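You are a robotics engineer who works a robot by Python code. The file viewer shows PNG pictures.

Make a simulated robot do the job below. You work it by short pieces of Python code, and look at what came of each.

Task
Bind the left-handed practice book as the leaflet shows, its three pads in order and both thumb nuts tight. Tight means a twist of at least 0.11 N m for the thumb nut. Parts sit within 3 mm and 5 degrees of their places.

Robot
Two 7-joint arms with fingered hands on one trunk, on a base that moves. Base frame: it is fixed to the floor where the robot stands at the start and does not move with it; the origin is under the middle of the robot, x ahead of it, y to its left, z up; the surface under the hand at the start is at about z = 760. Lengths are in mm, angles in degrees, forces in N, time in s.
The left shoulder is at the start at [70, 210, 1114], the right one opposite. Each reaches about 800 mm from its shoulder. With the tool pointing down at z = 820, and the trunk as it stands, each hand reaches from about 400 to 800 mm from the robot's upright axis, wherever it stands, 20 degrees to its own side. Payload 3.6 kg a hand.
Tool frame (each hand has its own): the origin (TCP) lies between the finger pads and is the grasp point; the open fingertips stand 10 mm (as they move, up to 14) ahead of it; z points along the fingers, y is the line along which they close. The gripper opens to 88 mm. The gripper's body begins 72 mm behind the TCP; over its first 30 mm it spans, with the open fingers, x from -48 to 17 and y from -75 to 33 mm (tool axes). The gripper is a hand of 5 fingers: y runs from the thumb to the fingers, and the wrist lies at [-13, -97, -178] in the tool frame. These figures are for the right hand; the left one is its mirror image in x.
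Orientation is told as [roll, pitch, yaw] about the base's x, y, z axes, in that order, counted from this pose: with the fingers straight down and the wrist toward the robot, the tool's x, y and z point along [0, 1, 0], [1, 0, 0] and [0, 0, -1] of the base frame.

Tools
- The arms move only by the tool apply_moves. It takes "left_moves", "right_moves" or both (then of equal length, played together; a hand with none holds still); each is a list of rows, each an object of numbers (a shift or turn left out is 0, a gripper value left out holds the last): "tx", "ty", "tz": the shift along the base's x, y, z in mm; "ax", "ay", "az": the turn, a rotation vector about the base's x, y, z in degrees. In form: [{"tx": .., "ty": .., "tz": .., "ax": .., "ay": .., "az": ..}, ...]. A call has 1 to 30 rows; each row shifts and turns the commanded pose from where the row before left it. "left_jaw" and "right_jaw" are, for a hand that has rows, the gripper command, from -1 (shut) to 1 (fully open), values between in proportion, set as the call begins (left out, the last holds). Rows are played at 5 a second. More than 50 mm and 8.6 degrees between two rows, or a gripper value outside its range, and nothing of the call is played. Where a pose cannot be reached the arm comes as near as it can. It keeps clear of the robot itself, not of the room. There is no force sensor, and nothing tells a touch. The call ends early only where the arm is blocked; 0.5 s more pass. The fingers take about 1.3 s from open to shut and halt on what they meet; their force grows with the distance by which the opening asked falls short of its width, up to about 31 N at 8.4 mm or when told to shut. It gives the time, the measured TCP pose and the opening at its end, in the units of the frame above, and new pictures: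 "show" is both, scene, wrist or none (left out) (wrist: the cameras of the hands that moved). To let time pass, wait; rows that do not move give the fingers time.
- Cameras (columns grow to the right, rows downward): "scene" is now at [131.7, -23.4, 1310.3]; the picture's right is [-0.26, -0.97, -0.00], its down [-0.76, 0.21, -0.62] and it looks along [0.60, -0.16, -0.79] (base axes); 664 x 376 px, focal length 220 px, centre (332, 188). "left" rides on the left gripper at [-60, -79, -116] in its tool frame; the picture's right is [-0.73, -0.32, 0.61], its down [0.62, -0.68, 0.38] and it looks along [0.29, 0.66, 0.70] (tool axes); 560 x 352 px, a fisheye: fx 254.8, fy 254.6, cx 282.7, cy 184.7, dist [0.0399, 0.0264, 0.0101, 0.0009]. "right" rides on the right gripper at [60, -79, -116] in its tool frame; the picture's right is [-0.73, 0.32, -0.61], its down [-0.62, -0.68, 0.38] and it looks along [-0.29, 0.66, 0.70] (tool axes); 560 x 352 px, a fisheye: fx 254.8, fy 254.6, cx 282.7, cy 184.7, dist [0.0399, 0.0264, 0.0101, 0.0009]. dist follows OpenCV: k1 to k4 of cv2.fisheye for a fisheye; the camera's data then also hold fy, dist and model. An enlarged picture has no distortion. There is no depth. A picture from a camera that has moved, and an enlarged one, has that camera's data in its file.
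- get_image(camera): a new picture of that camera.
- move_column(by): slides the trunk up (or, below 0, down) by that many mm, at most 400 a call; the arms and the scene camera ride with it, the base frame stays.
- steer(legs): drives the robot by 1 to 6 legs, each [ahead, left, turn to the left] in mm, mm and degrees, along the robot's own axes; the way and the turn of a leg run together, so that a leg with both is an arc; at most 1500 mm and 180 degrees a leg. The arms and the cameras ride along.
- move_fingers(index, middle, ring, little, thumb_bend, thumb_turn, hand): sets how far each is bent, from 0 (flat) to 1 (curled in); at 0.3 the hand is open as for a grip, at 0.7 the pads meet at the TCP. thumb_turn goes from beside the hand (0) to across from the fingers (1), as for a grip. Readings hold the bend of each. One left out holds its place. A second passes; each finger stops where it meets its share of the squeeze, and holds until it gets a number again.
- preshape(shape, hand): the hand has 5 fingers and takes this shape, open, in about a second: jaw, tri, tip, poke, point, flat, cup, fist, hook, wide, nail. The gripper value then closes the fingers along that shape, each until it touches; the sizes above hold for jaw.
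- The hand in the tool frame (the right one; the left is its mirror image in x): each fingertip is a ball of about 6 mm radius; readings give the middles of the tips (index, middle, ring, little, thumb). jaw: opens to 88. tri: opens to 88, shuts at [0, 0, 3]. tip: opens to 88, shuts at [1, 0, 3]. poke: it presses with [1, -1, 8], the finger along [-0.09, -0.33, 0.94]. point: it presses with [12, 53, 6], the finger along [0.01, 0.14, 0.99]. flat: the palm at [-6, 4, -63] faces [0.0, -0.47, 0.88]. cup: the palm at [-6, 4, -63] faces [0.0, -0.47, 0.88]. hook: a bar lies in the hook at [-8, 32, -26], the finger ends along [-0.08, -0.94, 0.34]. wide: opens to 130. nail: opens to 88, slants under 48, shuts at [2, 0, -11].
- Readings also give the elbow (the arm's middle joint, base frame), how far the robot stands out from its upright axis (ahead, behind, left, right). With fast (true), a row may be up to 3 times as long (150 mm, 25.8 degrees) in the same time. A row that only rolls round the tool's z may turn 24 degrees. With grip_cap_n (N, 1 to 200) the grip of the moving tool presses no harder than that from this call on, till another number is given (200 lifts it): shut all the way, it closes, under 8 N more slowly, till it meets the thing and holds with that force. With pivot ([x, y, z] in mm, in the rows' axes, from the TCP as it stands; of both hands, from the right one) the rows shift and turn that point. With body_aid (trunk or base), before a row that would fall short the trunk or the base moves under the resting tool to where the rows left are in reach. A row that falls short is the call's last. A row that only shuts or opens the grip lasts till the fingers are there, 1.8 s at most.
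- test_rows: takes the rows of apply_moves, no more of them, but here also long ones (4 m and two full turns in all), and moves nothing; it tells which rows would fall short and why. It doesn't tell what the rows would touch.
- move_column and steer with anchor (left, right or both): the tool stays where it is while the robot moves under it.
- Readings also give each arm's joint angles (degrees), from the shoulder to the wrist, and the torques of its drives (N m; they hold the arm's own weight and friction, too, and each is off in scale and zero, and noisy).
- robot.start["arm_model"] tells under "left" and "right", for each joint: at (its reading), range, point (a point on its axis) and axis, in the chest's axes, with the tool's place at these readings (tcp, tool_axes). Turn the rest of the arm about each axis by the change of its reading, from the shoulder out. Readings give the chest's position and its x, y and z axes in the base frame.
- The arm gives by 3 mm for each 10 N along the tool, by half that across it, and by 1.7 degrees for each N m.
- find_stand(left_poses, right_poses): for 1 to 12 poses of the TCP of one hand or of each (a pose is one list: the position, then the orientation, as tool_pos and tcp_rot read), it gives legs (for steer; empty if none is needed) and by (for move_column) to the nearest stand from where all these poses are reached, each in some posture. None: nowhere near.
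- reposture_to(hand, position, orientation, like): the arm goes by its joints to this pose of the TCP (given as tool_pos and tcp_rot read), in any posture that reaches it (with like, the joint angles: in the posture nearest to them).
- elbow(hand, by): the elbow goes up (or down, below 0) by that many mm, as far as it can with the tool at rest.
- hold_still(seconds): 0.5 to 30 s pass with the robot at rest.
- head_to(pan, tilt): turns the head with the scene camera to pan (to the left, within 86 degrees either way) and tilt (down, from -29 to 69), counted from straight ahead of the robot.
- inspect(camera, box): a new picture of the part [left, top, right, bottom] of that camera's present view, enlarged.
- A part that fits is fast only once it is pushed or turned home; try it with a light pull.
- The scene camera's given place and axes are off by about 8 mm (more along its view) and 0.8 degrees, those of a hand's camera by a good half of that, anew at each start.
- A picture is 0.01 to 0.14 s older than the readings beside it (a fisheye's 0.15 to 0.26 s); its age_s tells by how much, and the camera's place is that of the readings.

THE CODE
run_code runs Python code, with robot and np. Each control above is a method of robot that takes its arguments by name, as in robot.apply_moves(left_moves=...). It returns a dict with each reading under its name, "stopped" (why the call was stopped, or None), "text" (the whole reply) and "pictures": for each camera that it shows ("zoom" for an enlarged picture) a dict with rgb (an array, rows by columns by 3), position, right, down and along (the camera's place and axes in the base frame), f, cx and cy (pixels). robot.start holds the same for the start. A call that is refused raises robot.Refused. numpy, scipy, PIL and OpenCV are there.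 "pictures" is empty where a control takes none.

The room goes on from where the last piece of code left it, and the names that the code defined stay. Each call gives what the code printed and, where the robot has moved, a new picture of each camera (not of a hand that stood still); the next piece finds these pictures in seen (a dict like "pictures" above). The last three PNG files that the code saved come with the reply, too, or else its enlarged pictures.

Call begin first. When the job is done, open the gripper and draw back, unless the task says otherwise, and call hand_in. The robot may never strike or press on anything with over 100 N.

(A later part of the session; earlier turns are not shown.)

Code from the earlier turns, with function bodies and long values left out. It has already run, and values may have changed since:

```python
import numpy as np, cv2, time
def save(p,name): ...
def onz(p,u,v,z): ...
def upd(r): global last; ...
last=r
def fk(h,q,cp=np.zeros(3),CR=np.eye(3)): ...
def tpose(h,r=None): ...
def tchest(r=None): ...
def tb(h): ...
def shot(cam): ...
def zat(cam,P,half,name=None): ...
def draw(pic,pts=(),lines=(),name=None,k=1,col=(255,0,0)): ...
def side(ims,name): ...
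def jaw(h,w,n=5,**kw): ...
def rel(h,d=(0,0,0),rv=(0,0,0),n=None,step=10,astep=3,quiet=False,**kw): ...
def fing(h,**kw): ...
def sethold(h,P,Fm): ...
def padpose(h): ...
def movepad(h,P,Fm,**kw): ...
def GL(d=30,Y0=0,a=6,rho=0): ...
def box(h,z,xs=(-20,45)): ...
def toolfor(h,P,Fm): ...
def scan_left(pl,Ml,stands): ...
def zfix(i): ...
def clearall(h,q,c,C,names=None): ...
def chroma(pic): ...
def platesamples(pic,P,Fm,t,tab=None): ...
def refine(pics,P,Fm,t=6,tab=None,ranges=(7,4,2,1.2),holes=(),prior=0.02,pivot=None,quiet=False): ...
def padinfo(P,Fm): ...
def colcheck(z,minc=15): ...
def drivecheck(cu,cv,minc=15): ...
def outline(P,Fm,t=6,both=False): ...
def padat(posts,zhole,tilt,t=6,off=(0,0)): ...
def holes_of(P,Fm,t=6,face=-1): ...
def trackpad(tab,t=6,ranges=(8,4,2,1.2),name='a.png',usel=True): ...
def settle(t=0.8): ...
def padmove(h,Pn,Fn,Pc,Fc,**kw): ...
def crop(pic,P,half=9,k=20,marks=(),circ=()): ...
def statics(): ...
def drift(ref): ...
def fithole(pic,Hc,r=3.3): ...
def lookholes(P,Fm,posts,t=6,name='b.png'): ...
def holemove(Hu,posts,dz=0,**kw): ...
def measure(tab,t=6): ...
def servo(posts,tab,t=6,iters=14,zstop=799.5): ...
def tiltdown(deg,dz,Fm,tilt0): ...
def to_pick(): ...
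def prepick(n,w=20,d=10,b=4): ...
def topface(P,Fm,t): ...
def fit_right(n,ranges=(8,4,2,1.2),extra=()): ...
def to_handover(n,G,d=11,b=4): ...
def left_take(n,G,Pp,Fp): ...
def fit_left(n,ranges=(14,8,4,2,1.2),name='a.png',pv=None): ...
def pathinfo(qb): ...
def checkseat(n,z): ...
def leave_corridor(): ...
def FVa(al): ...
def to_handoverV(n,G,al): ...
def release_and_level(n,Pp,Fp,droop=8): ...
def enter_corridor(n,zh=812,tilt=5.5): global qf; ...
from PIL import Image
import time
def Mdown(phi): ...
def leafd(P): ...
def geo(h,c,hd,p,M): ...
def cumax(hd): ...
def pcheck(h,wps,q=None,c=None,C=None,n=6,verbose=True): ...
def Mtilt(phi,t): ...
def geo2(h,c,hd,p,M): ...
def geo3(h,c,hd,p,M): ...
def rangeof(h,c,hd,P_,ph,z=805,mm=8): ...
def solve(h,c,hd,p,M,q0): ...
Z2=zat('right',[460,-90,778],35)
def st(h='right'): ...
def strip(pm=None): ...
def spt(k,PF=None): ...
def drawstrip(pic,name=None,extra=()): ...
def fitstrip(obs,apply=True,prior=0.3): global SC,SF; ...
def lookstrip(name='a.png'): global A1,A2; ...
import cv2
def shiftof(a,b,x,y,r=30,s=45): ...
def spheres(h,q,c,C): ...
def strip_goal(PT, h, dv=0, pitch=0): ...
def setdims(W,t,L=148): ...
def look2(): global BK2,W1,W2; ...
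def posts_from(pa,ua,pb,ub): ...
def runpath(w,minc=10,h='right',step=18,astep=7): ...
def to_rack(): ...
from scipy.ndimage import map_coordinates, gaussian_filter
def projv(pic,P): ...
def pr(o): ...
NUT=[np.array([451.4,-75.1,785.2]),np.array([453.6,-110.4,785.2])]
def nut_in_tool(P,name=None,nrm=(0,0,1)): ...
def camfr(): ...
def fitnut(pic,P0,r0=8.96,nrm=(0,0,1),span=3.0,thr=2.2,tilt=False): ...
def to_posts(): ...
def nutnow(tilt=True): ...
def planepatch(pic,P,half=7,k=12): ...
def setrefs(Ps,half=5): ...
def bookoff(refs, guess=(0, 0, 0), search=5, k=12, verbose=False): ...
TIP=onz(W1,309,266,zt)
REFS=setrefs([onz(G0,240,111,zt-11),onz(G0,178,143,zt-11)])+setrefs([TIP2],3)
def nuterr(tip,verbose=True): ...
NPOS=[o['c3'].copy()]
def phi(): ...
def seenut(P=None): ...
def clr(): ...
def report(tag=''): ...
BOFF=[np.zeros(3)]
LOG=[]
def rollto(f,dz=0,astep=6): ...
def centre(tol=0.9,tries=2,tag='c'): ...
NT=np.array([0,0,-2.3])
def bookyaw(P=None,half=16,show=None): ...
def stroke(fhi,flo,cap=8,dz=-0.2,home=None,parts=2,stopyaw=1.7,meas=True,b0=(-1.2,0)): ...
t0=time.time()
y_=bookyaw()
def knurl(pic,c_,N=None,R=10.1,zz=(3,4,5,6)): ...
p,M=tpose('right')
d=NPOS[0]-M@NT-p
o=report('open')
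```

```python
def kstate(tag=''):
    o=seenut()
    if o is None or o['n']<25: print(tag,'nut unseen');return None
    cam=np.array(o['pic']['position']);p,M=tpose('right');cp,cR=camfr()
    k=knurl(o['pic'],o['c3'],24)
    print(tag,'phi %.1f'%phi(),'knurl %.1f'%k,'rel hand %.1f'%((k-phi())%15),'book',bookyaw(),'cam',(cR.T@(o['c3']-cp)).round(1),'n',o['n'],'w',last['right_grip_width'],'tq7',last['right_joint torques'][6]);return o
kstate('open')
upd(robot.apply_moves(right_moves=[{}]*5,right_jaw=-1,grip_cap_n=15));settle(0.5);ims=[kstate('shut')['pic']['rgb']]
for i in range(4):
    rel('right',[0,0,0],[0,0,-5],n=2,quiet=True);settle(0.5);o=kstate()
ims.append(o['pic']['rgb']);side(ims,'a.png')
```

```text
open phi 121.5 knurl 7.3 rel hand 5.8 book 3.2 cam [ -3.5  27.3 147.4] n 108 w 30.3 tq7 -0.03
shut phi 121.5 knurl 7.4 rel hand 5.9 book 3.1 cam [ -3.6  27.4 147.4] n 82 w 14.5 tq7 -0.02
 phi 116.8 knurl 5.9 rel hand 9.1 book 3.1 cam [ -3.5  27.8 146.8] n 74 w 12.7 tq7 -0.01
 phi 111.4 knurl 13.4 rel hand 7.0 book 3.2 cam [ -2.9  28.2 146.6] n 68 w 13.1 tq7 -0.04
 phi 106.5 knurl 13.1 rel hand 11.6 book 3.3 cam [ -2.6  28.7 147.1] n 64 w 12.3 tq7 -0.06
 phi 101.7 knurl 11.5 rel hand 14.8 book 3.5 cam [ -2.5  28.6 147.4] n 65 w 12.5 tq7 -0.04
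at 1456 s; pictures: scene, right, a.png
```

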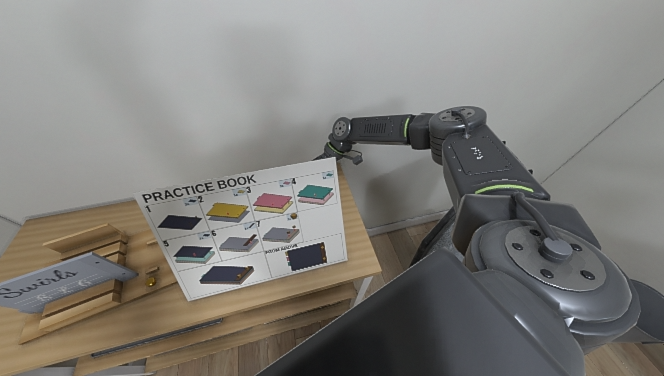

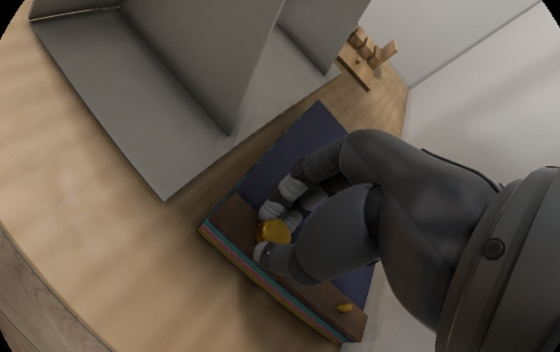

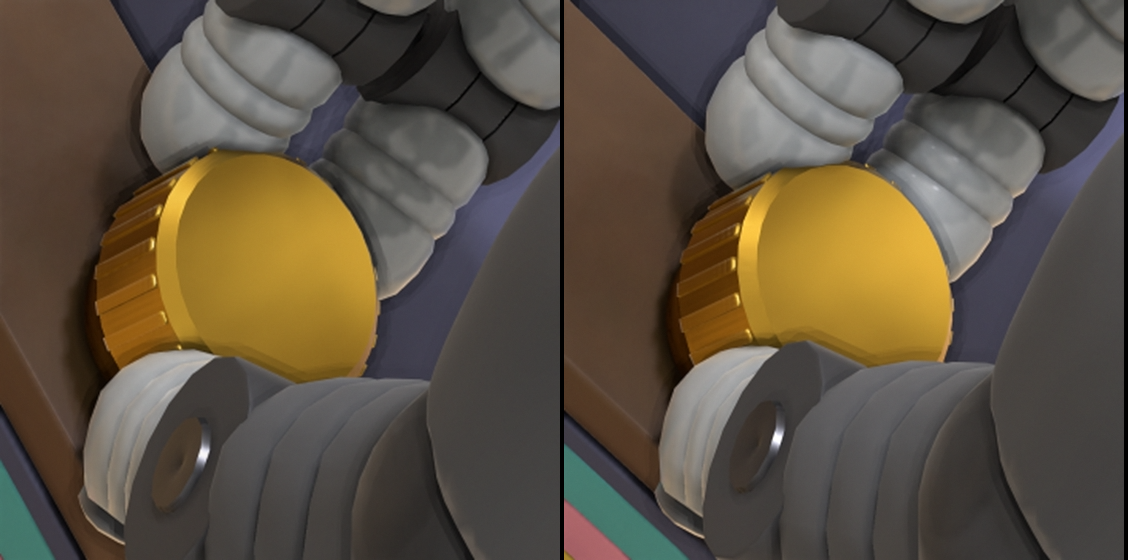

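```python
jaw('right',30,n=4);VW=[]
for f in (122,90,62):
    rollto(f,astep=7);settle(0.6);o=seenut();NPOS[0]=o['c3'].copy()
    VW.append((o,zat('right',NPOS[0]*[1,1,0]+[-32,-1,792],18),zat('right',NPOS[0]*[1,1,0]+[80,4,800],12) if f>80 else None));print(f,pr(o))
side([VW[0][1]['rgb'],VW[0][2]['rgb']],'a.png');side([VW[1][1]['rgb'],VW[1][2]['rgb']],'b.png');side([VW[2][1]['rgb'],VW[2][0]['pic']['rgb']],'c.png')
```

```text
right width 30.2 [[8.1, 20.7, 2.7], [-7.7, 21.4, 3.6], [-21.4, -6.7, -46.4], [-31.3, -6.8, -52.3], [0.0, -22.1, 2.3]]
122 ([632.72, -571.39, 808.13], np.float64(8.921), 108, [632.76, -570.97, 807.63])
90 ([633.38, -570.71, 807.63], np.float64(8.981), 102, [633.25, -570.89, 807.9])
62 ([632.43, -570.67, 807.9], np.float64(8.998), 108, [632.07, -570.84, 808.38])
at 1464 s; pictures: scene, right, a.png, b.png, c.png
```

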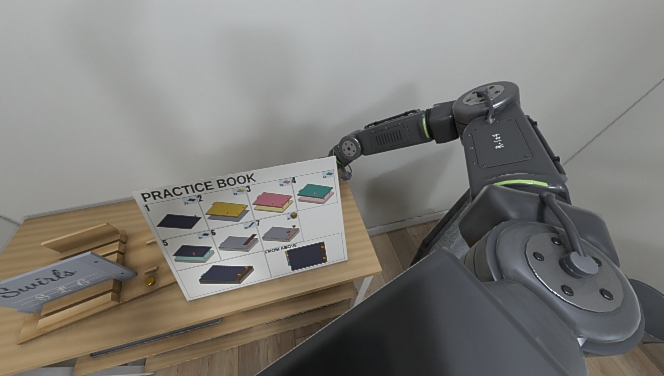

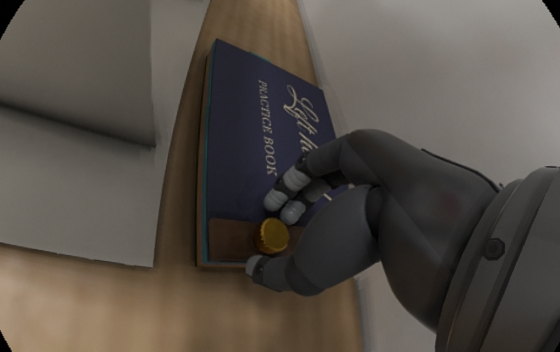

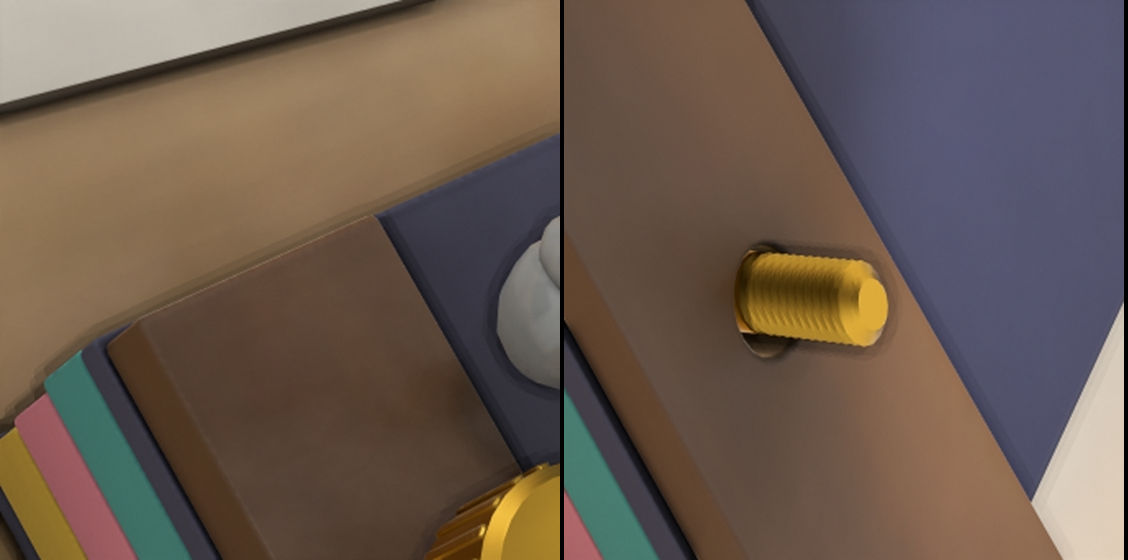

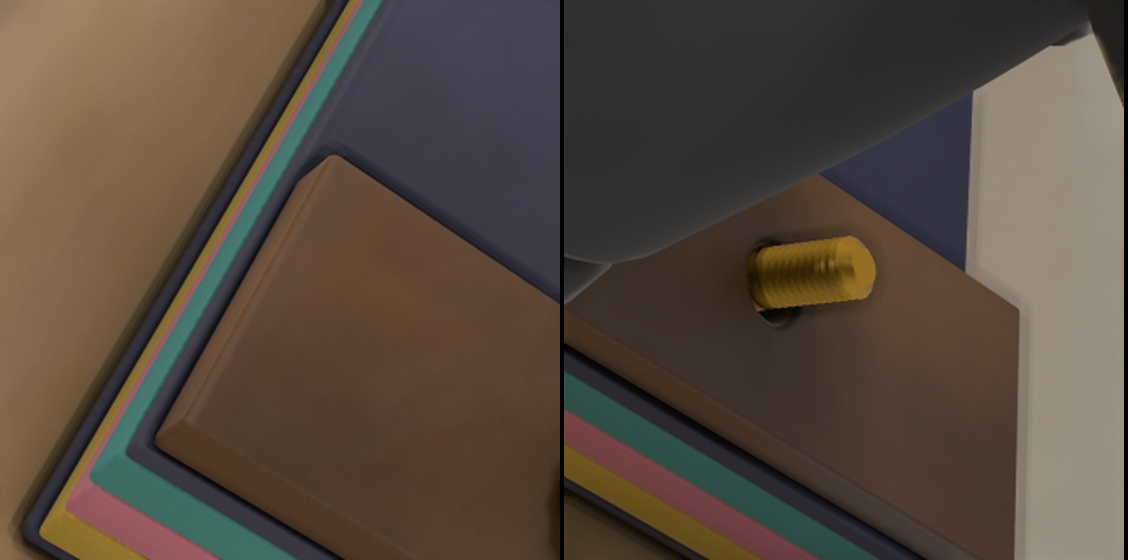

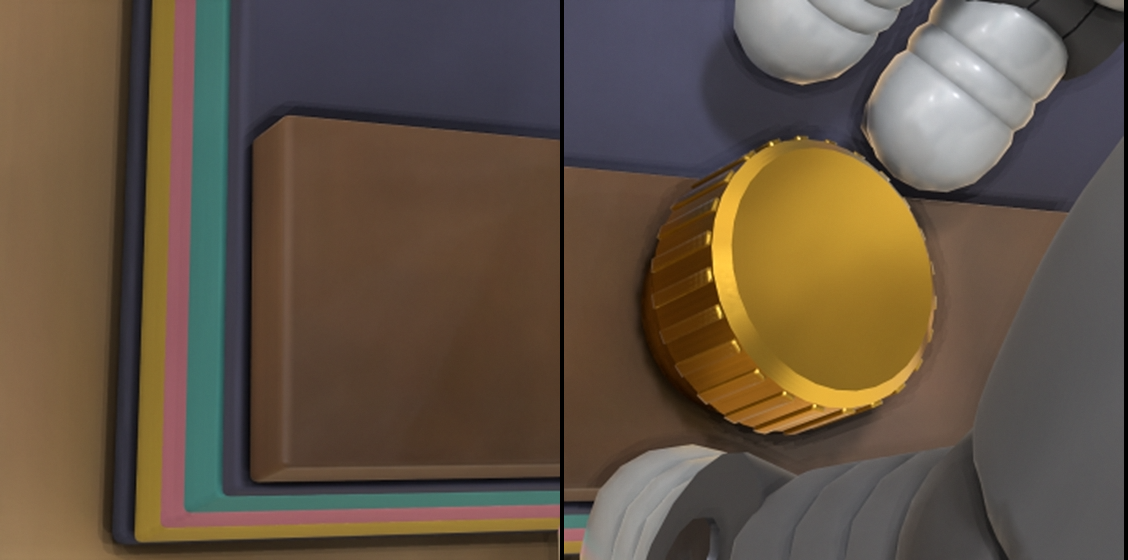

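```python
def tri_rel(obs):
    A=[];b=[]
    for o,pic,u,v in obs:
        cam=np.array(pic['position'])-o['c3'];d=onz(pic,u,v,790)-pic['position'];d/=np.linalg.norm(d);Pm=np.eye(3)-np.outer(d,d);A.append(Pm);b.append(Pm@cam)
    x,res,_,_=np.linalg.lstsq(np.vstack(A),np.concatenate(b),rcond=None);return x.round(2),np.sqrt(res).round(2)
print(tri_rel([(VW[i][0],VW[i][1],*px) for i,px in enumerate([(141,322),(187,420),(287,465)])]))
print(tri_rel([(VW[i][0],VW[i][1],*px) for i,px in enumerate([(372,217),(334,157),(291,118)])]))
print('far tip',tri_rel([(VW[0][0],VW[0][2],872-564,300),(VW[1][0],VW[1][2],864-564,270)]))
for i,px in ((0,(872-564,300)),(1,(864-564,270))):
    c3=VW[i][0]['c3'];zs=np.arange(795,812,0.02);z=zs[np.argmin([abs(np.linalg.norm((onz(VW[i][2],*px,z)-c3)[:2])-80) for z in zs])];print('top-tip',c3[2]-z)
# nut profile from an earlier low view on the plate
o=fitnut(Z2,NUT[1]);img=Z2['rgb'].copy()
for r_,dz,col in ((8.96,0,(0,255,0)),(10.3,-1.2,(0,255,255)),(10.3,-9,(0,255,255)),(8,-15,(255,0,0)),(8,-14,(0,0,255)),(8,-16,(255,0,255))):
    t=np.linspace(0,2*np.pi,90);uv=projv(Z2,o['c3']+np.c_[r_*np.cos(t),r_*np.sin(t),dz+0*t]);cv2.polylines(img,[np.round(uv*16).astype(np.int32)],False,col,1,cv2.LINE_AA,4)
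Image.fromarray(np.hstack([img[140:400,280:540],Z2['rgb'][140:400,280:540]])).resize((1300,650),Image.LANCZOS).save('a.png')
```

```text
(array([-32.59, -14.6 , -15.  ]), array([0.14]))
(array([-33.89,   8.59, -14.78]), array([0.21]))
far tip (array([79.02,  3.68, -4.18]), array([0.21]))
top-tip 5.168955764549196
top-tip 5.09607921439283
at 1464 s; pictures: a.png
```

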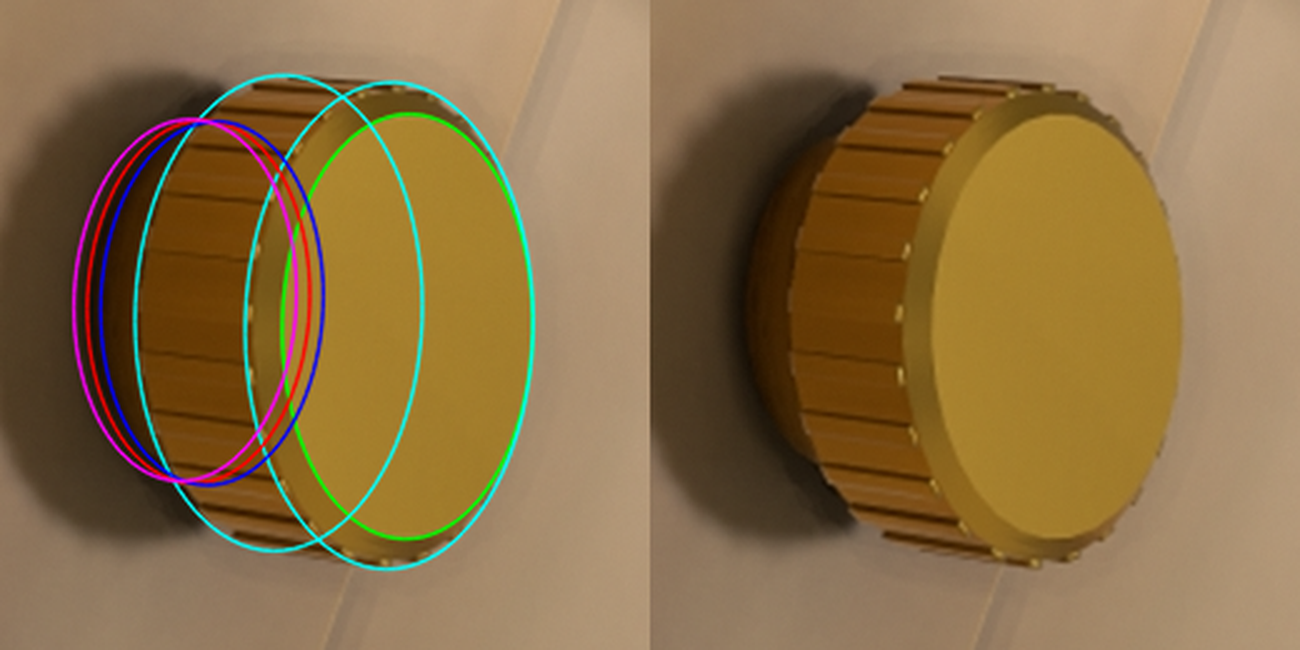

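```python
rollto(115,astep=7);settle(0.5);NT=np.array([0.5,0,-2.2]);centre(tol=0.7,tries=3)
kstate('open')
upd(robot.apply_moves(right_moves=[{}]*6,right_jaw=-1,grip_cap_n=200));settle(0.5);ims=[kstate('shut')['pic']['rgb']];y0=bookyaw()
for i in range(6):
    rel('right',[0,0,0],[0,0,-5],n=2,quiet=True);settle(0.5);o=kstate()
    if o is None or bookyaw()<y0-6: break
ims.append(seenut()['pic']['rgb']);side(ims,'a.png');print(last['right_fingertips'])
```

```text
open phi 114.8 knurl 7.4 rel hand 12.6 book 3.5 cam [ -4.5  27.2 147.7] n 107 w 30.2 tq7 -0.01
shut phi 114.8 knurl 6.9 rel hand 12.1 book 3.1 cam [ -6.3  25.6 146.2] n 70 w 7.6 tq7 -0.03
 phi 109.9 knurl 6.8 rel hand 1.9 book 2.8 cam [ -6.5  24.4 146.1] n 79 w 7.3 tq7 0.01
 phi 105.1 knurl 6.2 rel hand 6.1 book 2.4 cam [ -7.1  22.9 147.4] n 53 w 5.4 tq7 0.01
 phi 100.2 knurl 5.3 rel hand 10.1 book 2.6 cam [ -6.6  24.4 148.3] n 51 w 2.0 tq7 0.02
 phi 95.3 knurl 4.0 rel hand 13.7 book 2.6 cam [ -6.6  24.3 148.3] n 51 w 1.7 tq7 0.05
 phi 90.3 knurl 13.7 rel hand 13.4 book 2.6 cam [ -6.7  24.2 147.7] n 52 w 1.8 tq7 0.04
 phi 85.2 knurl 9.1 rel hand 13.9 book 2.6 cam [ -6.4  24.2 148.6] n 50 w 1.8 tq7 0.01
[[9.7, 13.5, 4.7], [-8.4, -8.2, -3.2], [-21.5, -4.2, -55.0], [-30.8, -5.4, -58.5], [-1.1, -9.4, 1.7]]
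at 1481 s; pictures: scene, right, a.png
```

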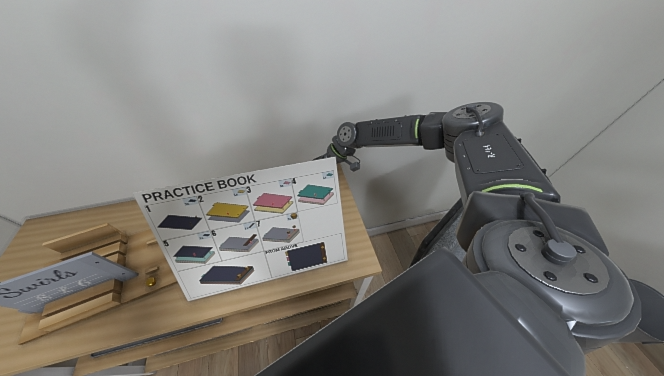

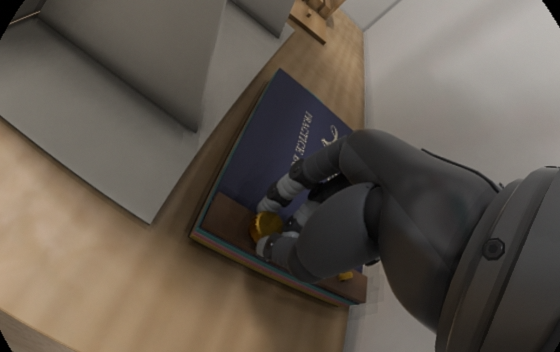

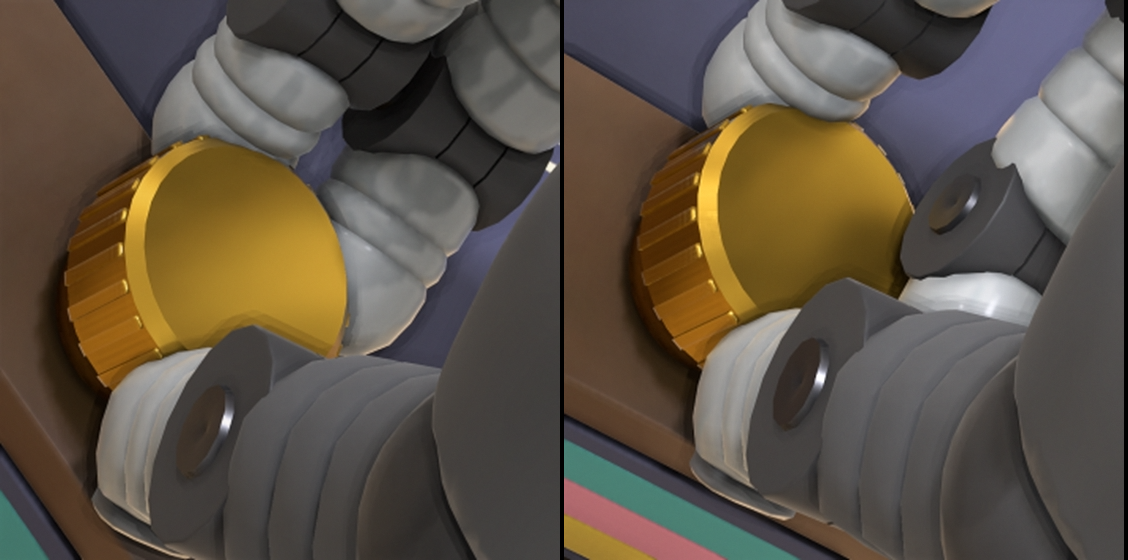

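```python
for i in range(5):
    rel('right',[0,0,0],[0,0,-5],n=2,quiet=True);settle(0.5);o=kstate()
    if o is None or bookyaw()<y0-6: break
save(seenut()['pic'],'a.png');print(last['right_fingertips'],clr());st()
```

```text
phi 79.9 knurl 4.1 rel hand 14.2 book 2.6 cam [ -6.4  24.1 147.7] n 48 w 1.8 tq7 0.02
 phi 75.2 knurl 0.0 rel hand 14.8 book 2.5 cam [ -6.5  24.3 148.2] n 48 w 1.8 tq7 0.04
 nut unseen
Traceback (most recent call last):
  File "code195", line 4, in <module>
    save(seenut()['pic'],'a.png');print(last['right_fingertips'],clr());st()
         ~~~~~~~~^^^^^^^
TypeError: 'NoneType' object is not subscriptable
at 1485 s; pictures: scene, right, 2557_zoom.png, 2561_zoom.png, 2562_zoom.png
```

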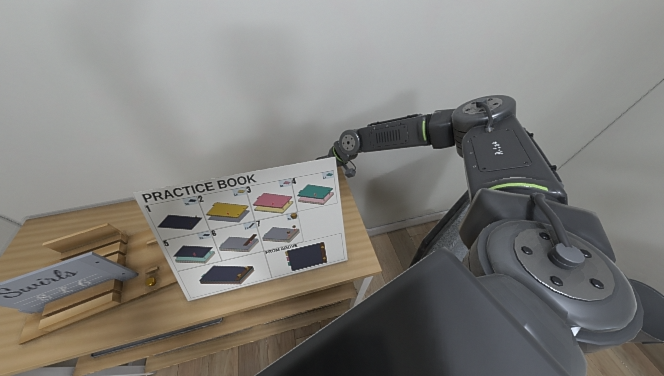

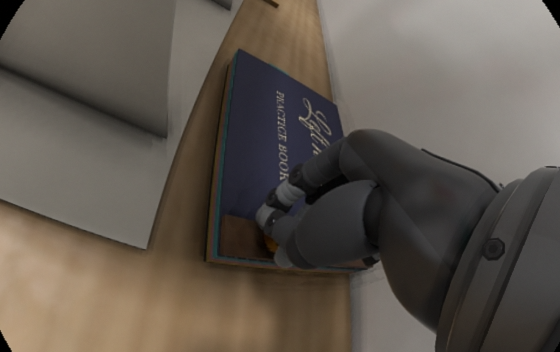

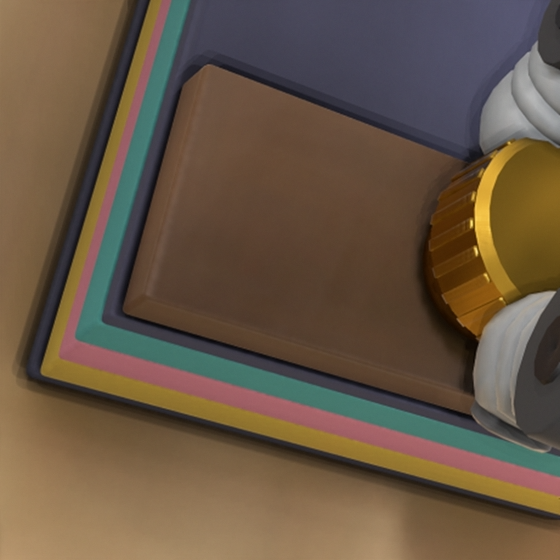

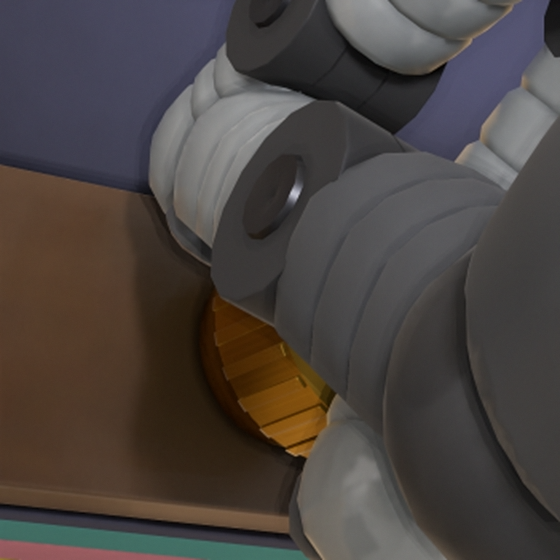

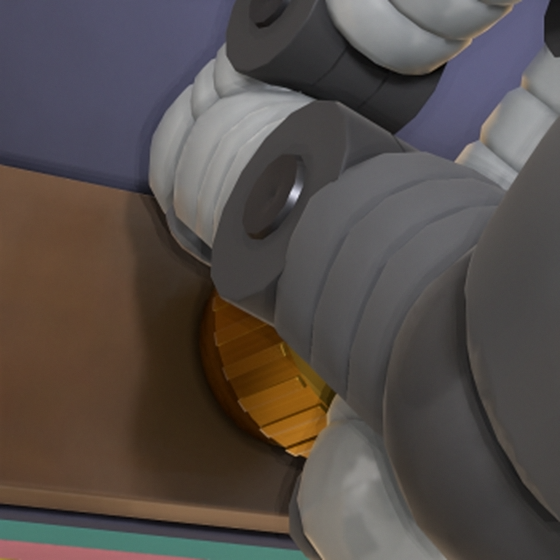

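```python
jaw('right',30,n=6);rel('right',[0,0,20],n=4,quiet=True)
upd(robot.preshape(shape='tip',hand='right'));jaw('right',30,n=6)
def tqs(n=4):
    T=[]
    for i in range(n): settle(0.5);T.append(last['right_joint torques'])
    return np.array(T)
T=tqs(6);print(T)
for a in (10,10,-10,-10):
    rel('right',[0,0,0],[0,0,a],n=3,quiet=True);T=tqs(3);print(round(phi()),T.mean(0).round(3))
o=seenut();print(pr(o),bookyaw());Image.fromarray(o['img']).save('a.png')
```

```text
right width 31.2 [[7.7, 19.9, 2.8], [-7.3, 21.3, 3.0], [-20.2, -5.8, -47.9], [-29.6, -7.2, -51.7], [0.7, -21.2, 2.3]]
right width 29.3 [[0.3, 21.2, 3.2], [-7.9, -2.4, -40.4], [-21.2, -6.3, -45.8], [-31.2, -7.5, -51.0], [0.5, -22.4, 2.1]]
[[11.52  1.44  5.75  0.26  0.07  0.29 -0.03]
 [11.5   1.38  5.64  0.2   0.07  0.29 -0.01]
 [11.5   1.42  5.68  0.19  0.07  0.29 -0.02]
 [11.49  1.44  5.7   0.29  0.07  0.28 -0.02]
 [11.52  1.26  5.71  0.25  0.07  0.29 -0.01]
 [11.5   1.41  5.66  0.24  0.07  0.3  -0.03]]
80 [11.85  1.88  5.72  0.37  0.14  0.18 -0.02]
90 [12.24  2.37  5.65  0.4   0.22  0.08 -0.02]
80 [11.67  2.    5.77  0.42  0.16  0.2  -0.03]
70 [11.36  1.23  5.74  0.22  0.07  0.3  -0.03]
None -0.5
Traceback (most recent call last):
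  File "code196", line 10, in <module>
    o=seenut();print(pr(o),bookyaw());Image.fromarray(o['img']).save('a.png')
                                                      ~^^^^^^^
TypeError: 'NoneType' object is not subscriptable
at 1506 s; pictures: scene, right, 2591_zoom.png, 2592_zoom.png
```

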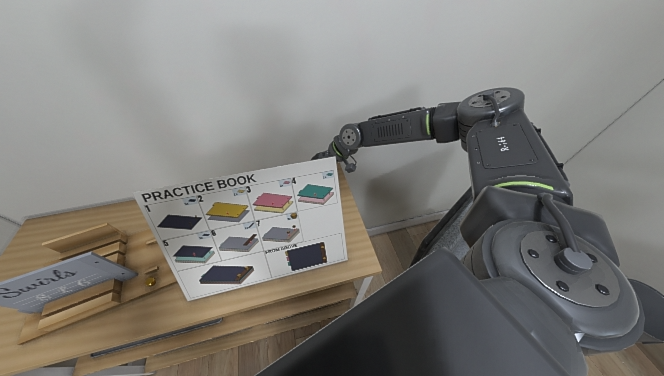

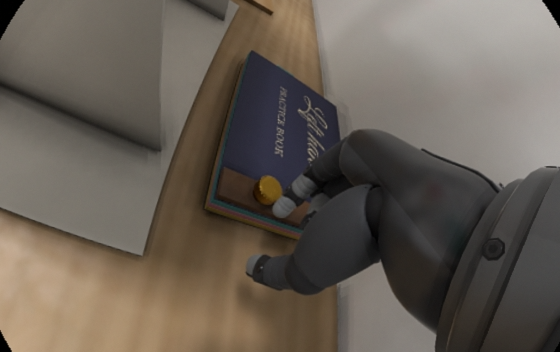

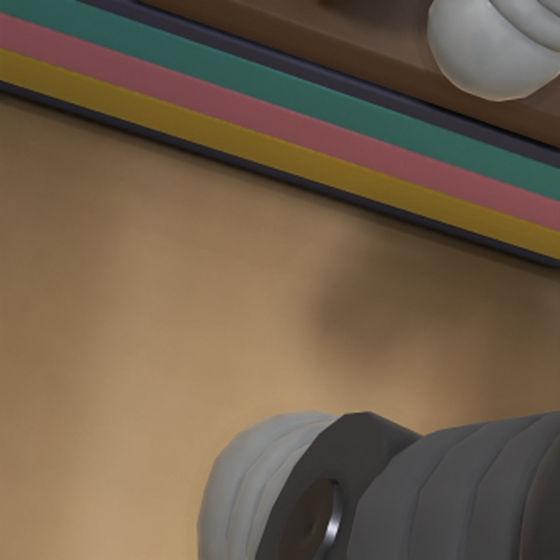

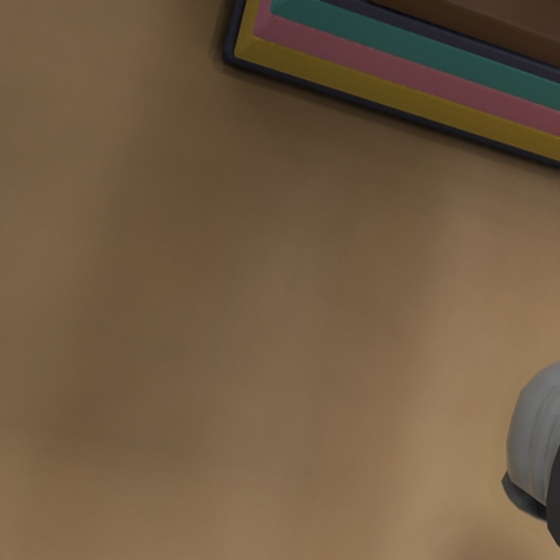

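```python
pc=shot('right');P_=onz(pc,268,188,807.7);print(P_.round(1))
o=seenut(P_);print(pr(o));NPOS[0]=o['c3'].copy();print(bookyaw());Image.fromarray(o['img']).save('a.png')
G1=zat('right',NPOS[0]+[30,80,-20],140,'b.png');tb('right')
```

```text
[ 639.2 -530.   807.7]
([642.59, -528.28, 807.7], np.float64(8.98), 110, [642.4, -528.49, 807.99])
-0.4
right T [ 633.92 -571.03  825.5 ] z [-0.01  0.01 -1.  ] y [0.34 0.94 0.01] w 29.3 q [84.9, 57.1, -114.2, 88.7, 115.9, -29.2, -42.1] elb [ 419. -842. 1144.] chest [  53. -475. 1173.] (36, 'leaf', 'cam')
at 1506 s; pictures: a.png, b.png
```

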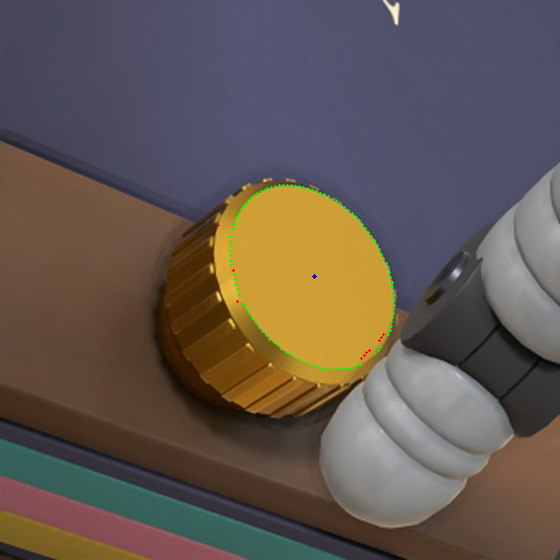

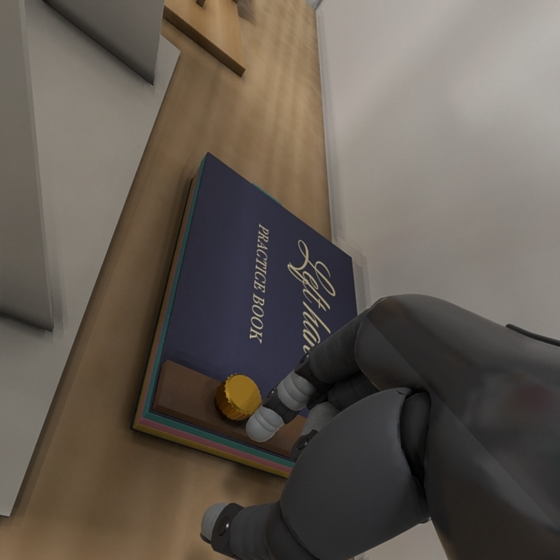

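```python
SIG=np.array([0.15,0.15,0.1,0.08,0.015,0.015,0.01])
def jac(P):
    c,C=tchest();p,M,pts,ax=fk('right',last['right_joint angles'],c,C);P=np.array(P)+(p-tpose('right')[0])
    return np.array([np.r_[np.cross(ax[i],(P-pts[i])/1000),ax[i]] for i in range(7)])
def wrench(dt,P):
    J=jac(P)/SIG[:,None];pri=np.diag(1/np.array([30,30,30,0.04,0.04,2.])**2);Cv=np.linalg.inv(J.T@J+pri);w=Cv@J.T@(dt/SIG)
    return w,np.sqrt(np.diag(Cv)),(J@w-dt/SIG)
def goto_nut(f,above=20):
    M=Mdown(f);p=NPOS[0]-M@NT
    runpath([(p+[0,0,above],M)],8,step=10,astep=5);settle(0.5)
    o=seenut();NPOS[0]=o['c3'].copy();p,M=tpose('right');d=NPOS[0]-M@NT-p
    rel('right',d-[0,0,-4],n=3,quiet=True);settle(0.5);centre(tol=0.7,tries=3)
NT=np.array([0.5,0,-3.5])
goto_nut(90);print(wrench(np.zeros(7),NPOS[0])[1].round(3))
T0=tqs(3).mean(0);o0=kstate('open')
upd(robot.apply_moves(right_moves=[{}]*5,right_jaw=-1,grip_cap_n=14));T1=tqs(3).mean(0);o1=kstate('shut');print(wrench(T1-T0,NPOS[0])[0].round(2),last['right_fingertips'])
side([o0['img'],o1['img']],'a.png')
```

```text
right T [ 642.74 -527.72  826.4 ] z [ 0. -0. -1.] y [ 0.  1. -0.] w 29.3 q [78.9, 47.6, -104.2, 76.5, 123.9, -44.0, -65.3] elb [ 444. -795. 1122.] chest [  53. -475. 1173.] (52, 'leaf', 'cam')
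[0.21 0.2  0.26 0.03 0.04 0.02]
open phi 89.7 knurl 14.2 rel hand 14.5 book -0.4 cam [ -4.3  26.8 146.7] n 114 w 29.3 tq7 -0.02
shut phi 89.7 knurl 14.1 rel hand 14.4 book -0.4 cam [ -4.6  26.  146.4] n 85 w 14.4 tq7 0.02
[-1.16  0.94 -0.01 -0.    0.   -0.  ] [[-0.8, 15.2, 2.5], [-7.3, -1.5, -48.9], [-21.0, -4.8, -55.6], [-30.4, -5.0, -59.0], [-0.2, -12.8, 2.9]]
at 1518 s; pictures: scene, right, a.png
```

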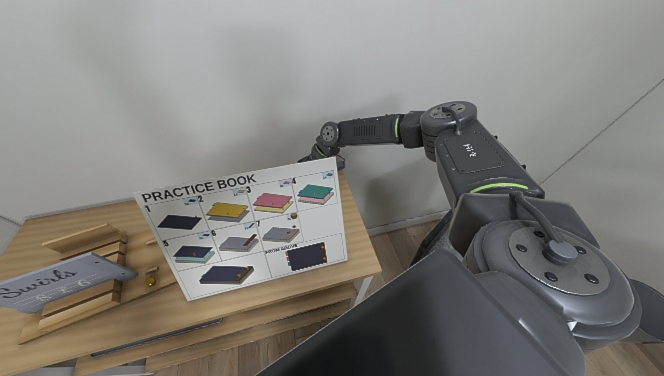

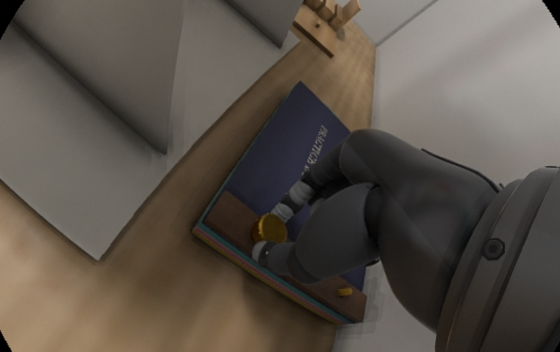

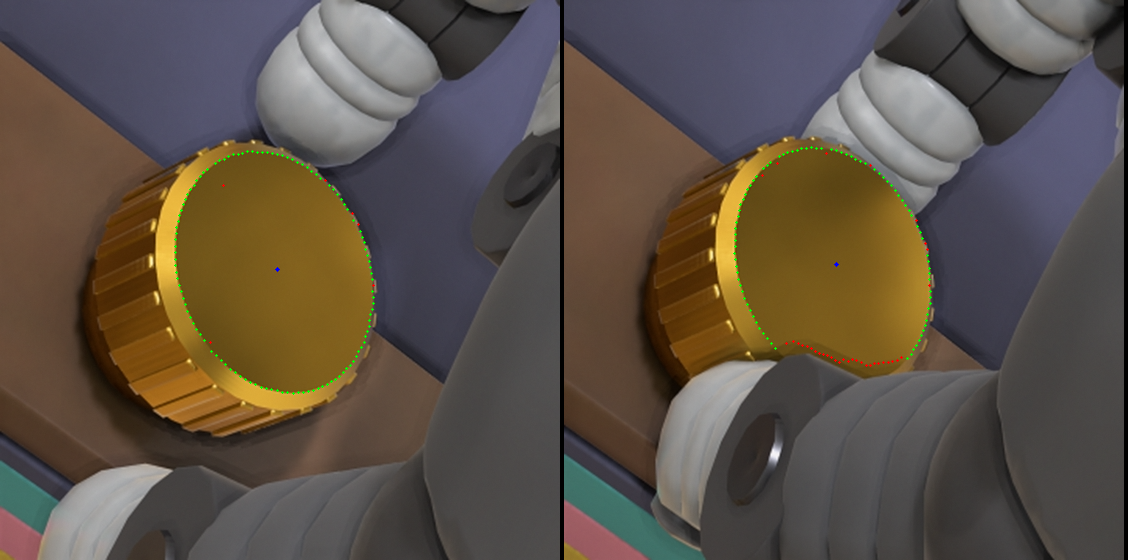

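```python
dB=np.array([621,-560,0])-NPOS[0]*[1,1,0];print(dB)
rel('right',dB*0.5,n=6,quiet=True);NPOS[0]=NPOS[0]+dB*0.5;kstate('half')
rel('right',dB*0.5,n=6,quiet=True);NPOS[0]=NPOS[0]+dB*0.5;Ta=np.array(last['right_joint torques']);Tb=tqs(2).mean(0);o=kstate('end');NPOS[0]=o['c3'].copy()
jaw('right',27,n=4);Tc=tqs(3).mean(0)
print(wrench(Ta-Tc,NPOS[0])[0].round(2),wrench(Tb-Tc,NPOS[0])[0].round(2));o=kstate('open');print(o['c3'])
```

```text
[-21.73 -32.14   0.  ]
half phi 89.7 knurl 12.8 rel hand 13.1 book -2.1 cam [ -4.7  24.8 147. ] n 87 w 15.5 tq7 -0.01
end nut unseen
Traceback (most recent call last):
  File "code199", line 3, in <module>
    rel('right',dB*0.5,n=6,quiet=True);NPOS[0]=NPOS[0]+dB*0.5;Ta=np.array(last['right_joint torques']);Tb=tqs(2).mean(0);o=kstate('end');NPOS[0]=o['c3'].copy()
                                                                                                                                                 ~^^^^^^
TypeError: 'NoneType' object is not subscriptable
at 1523 s; pictures: scene, right, 2634_zoom.png, 2636_zoom.png, 2641_zoom.png
```

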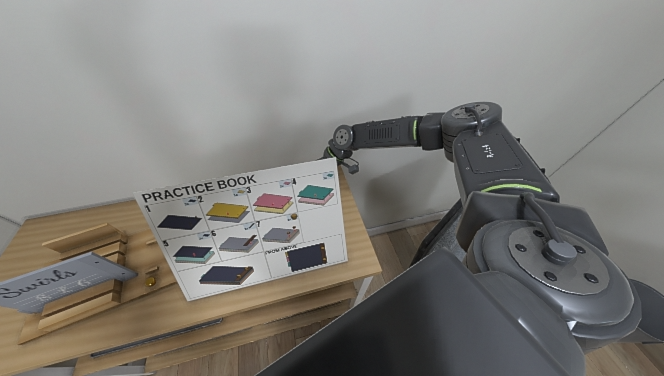

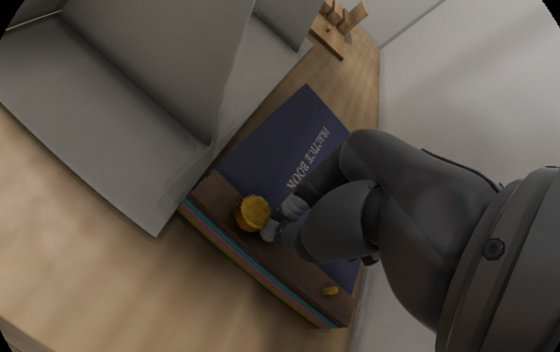

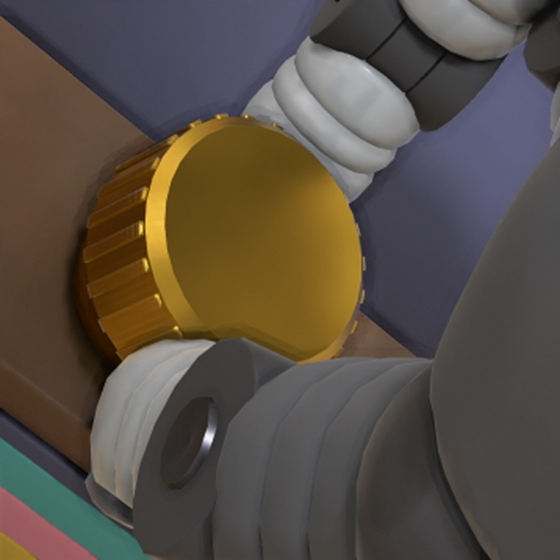

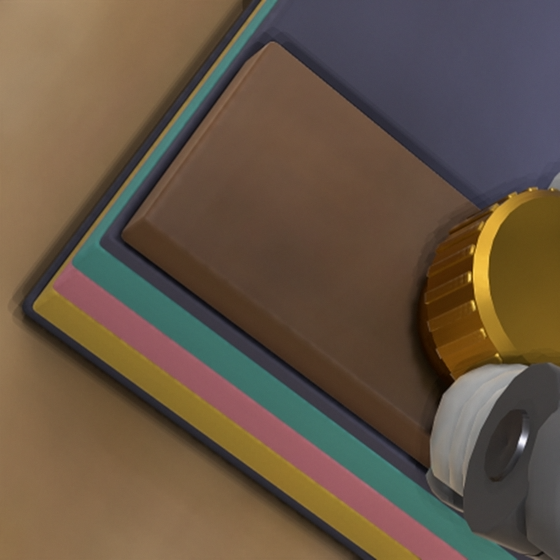

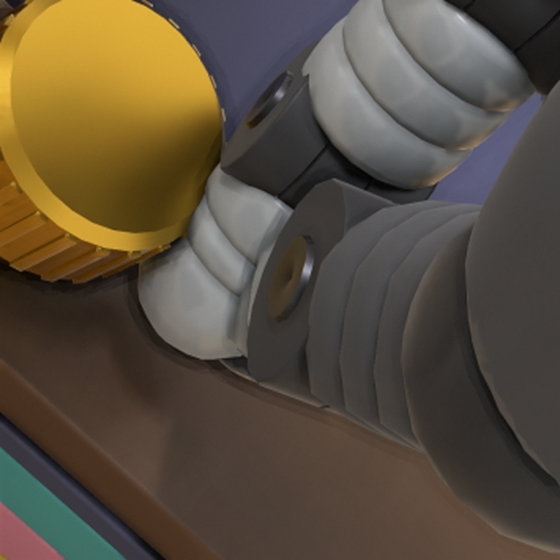

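```python
rel('right',[4,0,30],n=5,quiet=True);jaw('right',30,n=5);rel('right',[15,-10,15],n=3);settle(0.6)
pc=shot('right');G1=zat('right',[610,-520,775],110,'a.png');G2=zat('right',[575,-575,770],35,'b.png')
draw(pc,pts=[(572,-589,764),(572,-168,764),(381,-588,763)],name='c.png',k=2)
```

```text
right width 29.5 [[-0.4, 20.9, 4.5], [-6.6, -2.7, -39.5], [-21.0, -6.0, -47.2], [-30.1, -6.5, -52.1], [-0.4, -21.8, 1.6]]
right T [ 639.36 -570.91  849.6 ] z [ 0. -0. -1.] y [ 0.01  1.   -0.  ] w 29.5 q [82.7, 54.5, -105.3, 80.6, 125.6, -47.4, -67.4] elb [ 428. -828. 1138.] chest [  55. -475. 1172.] (62, 'leaf', 'cam')
at 1528 s; pictures: scene, right, a.png, b.png, c.png
```

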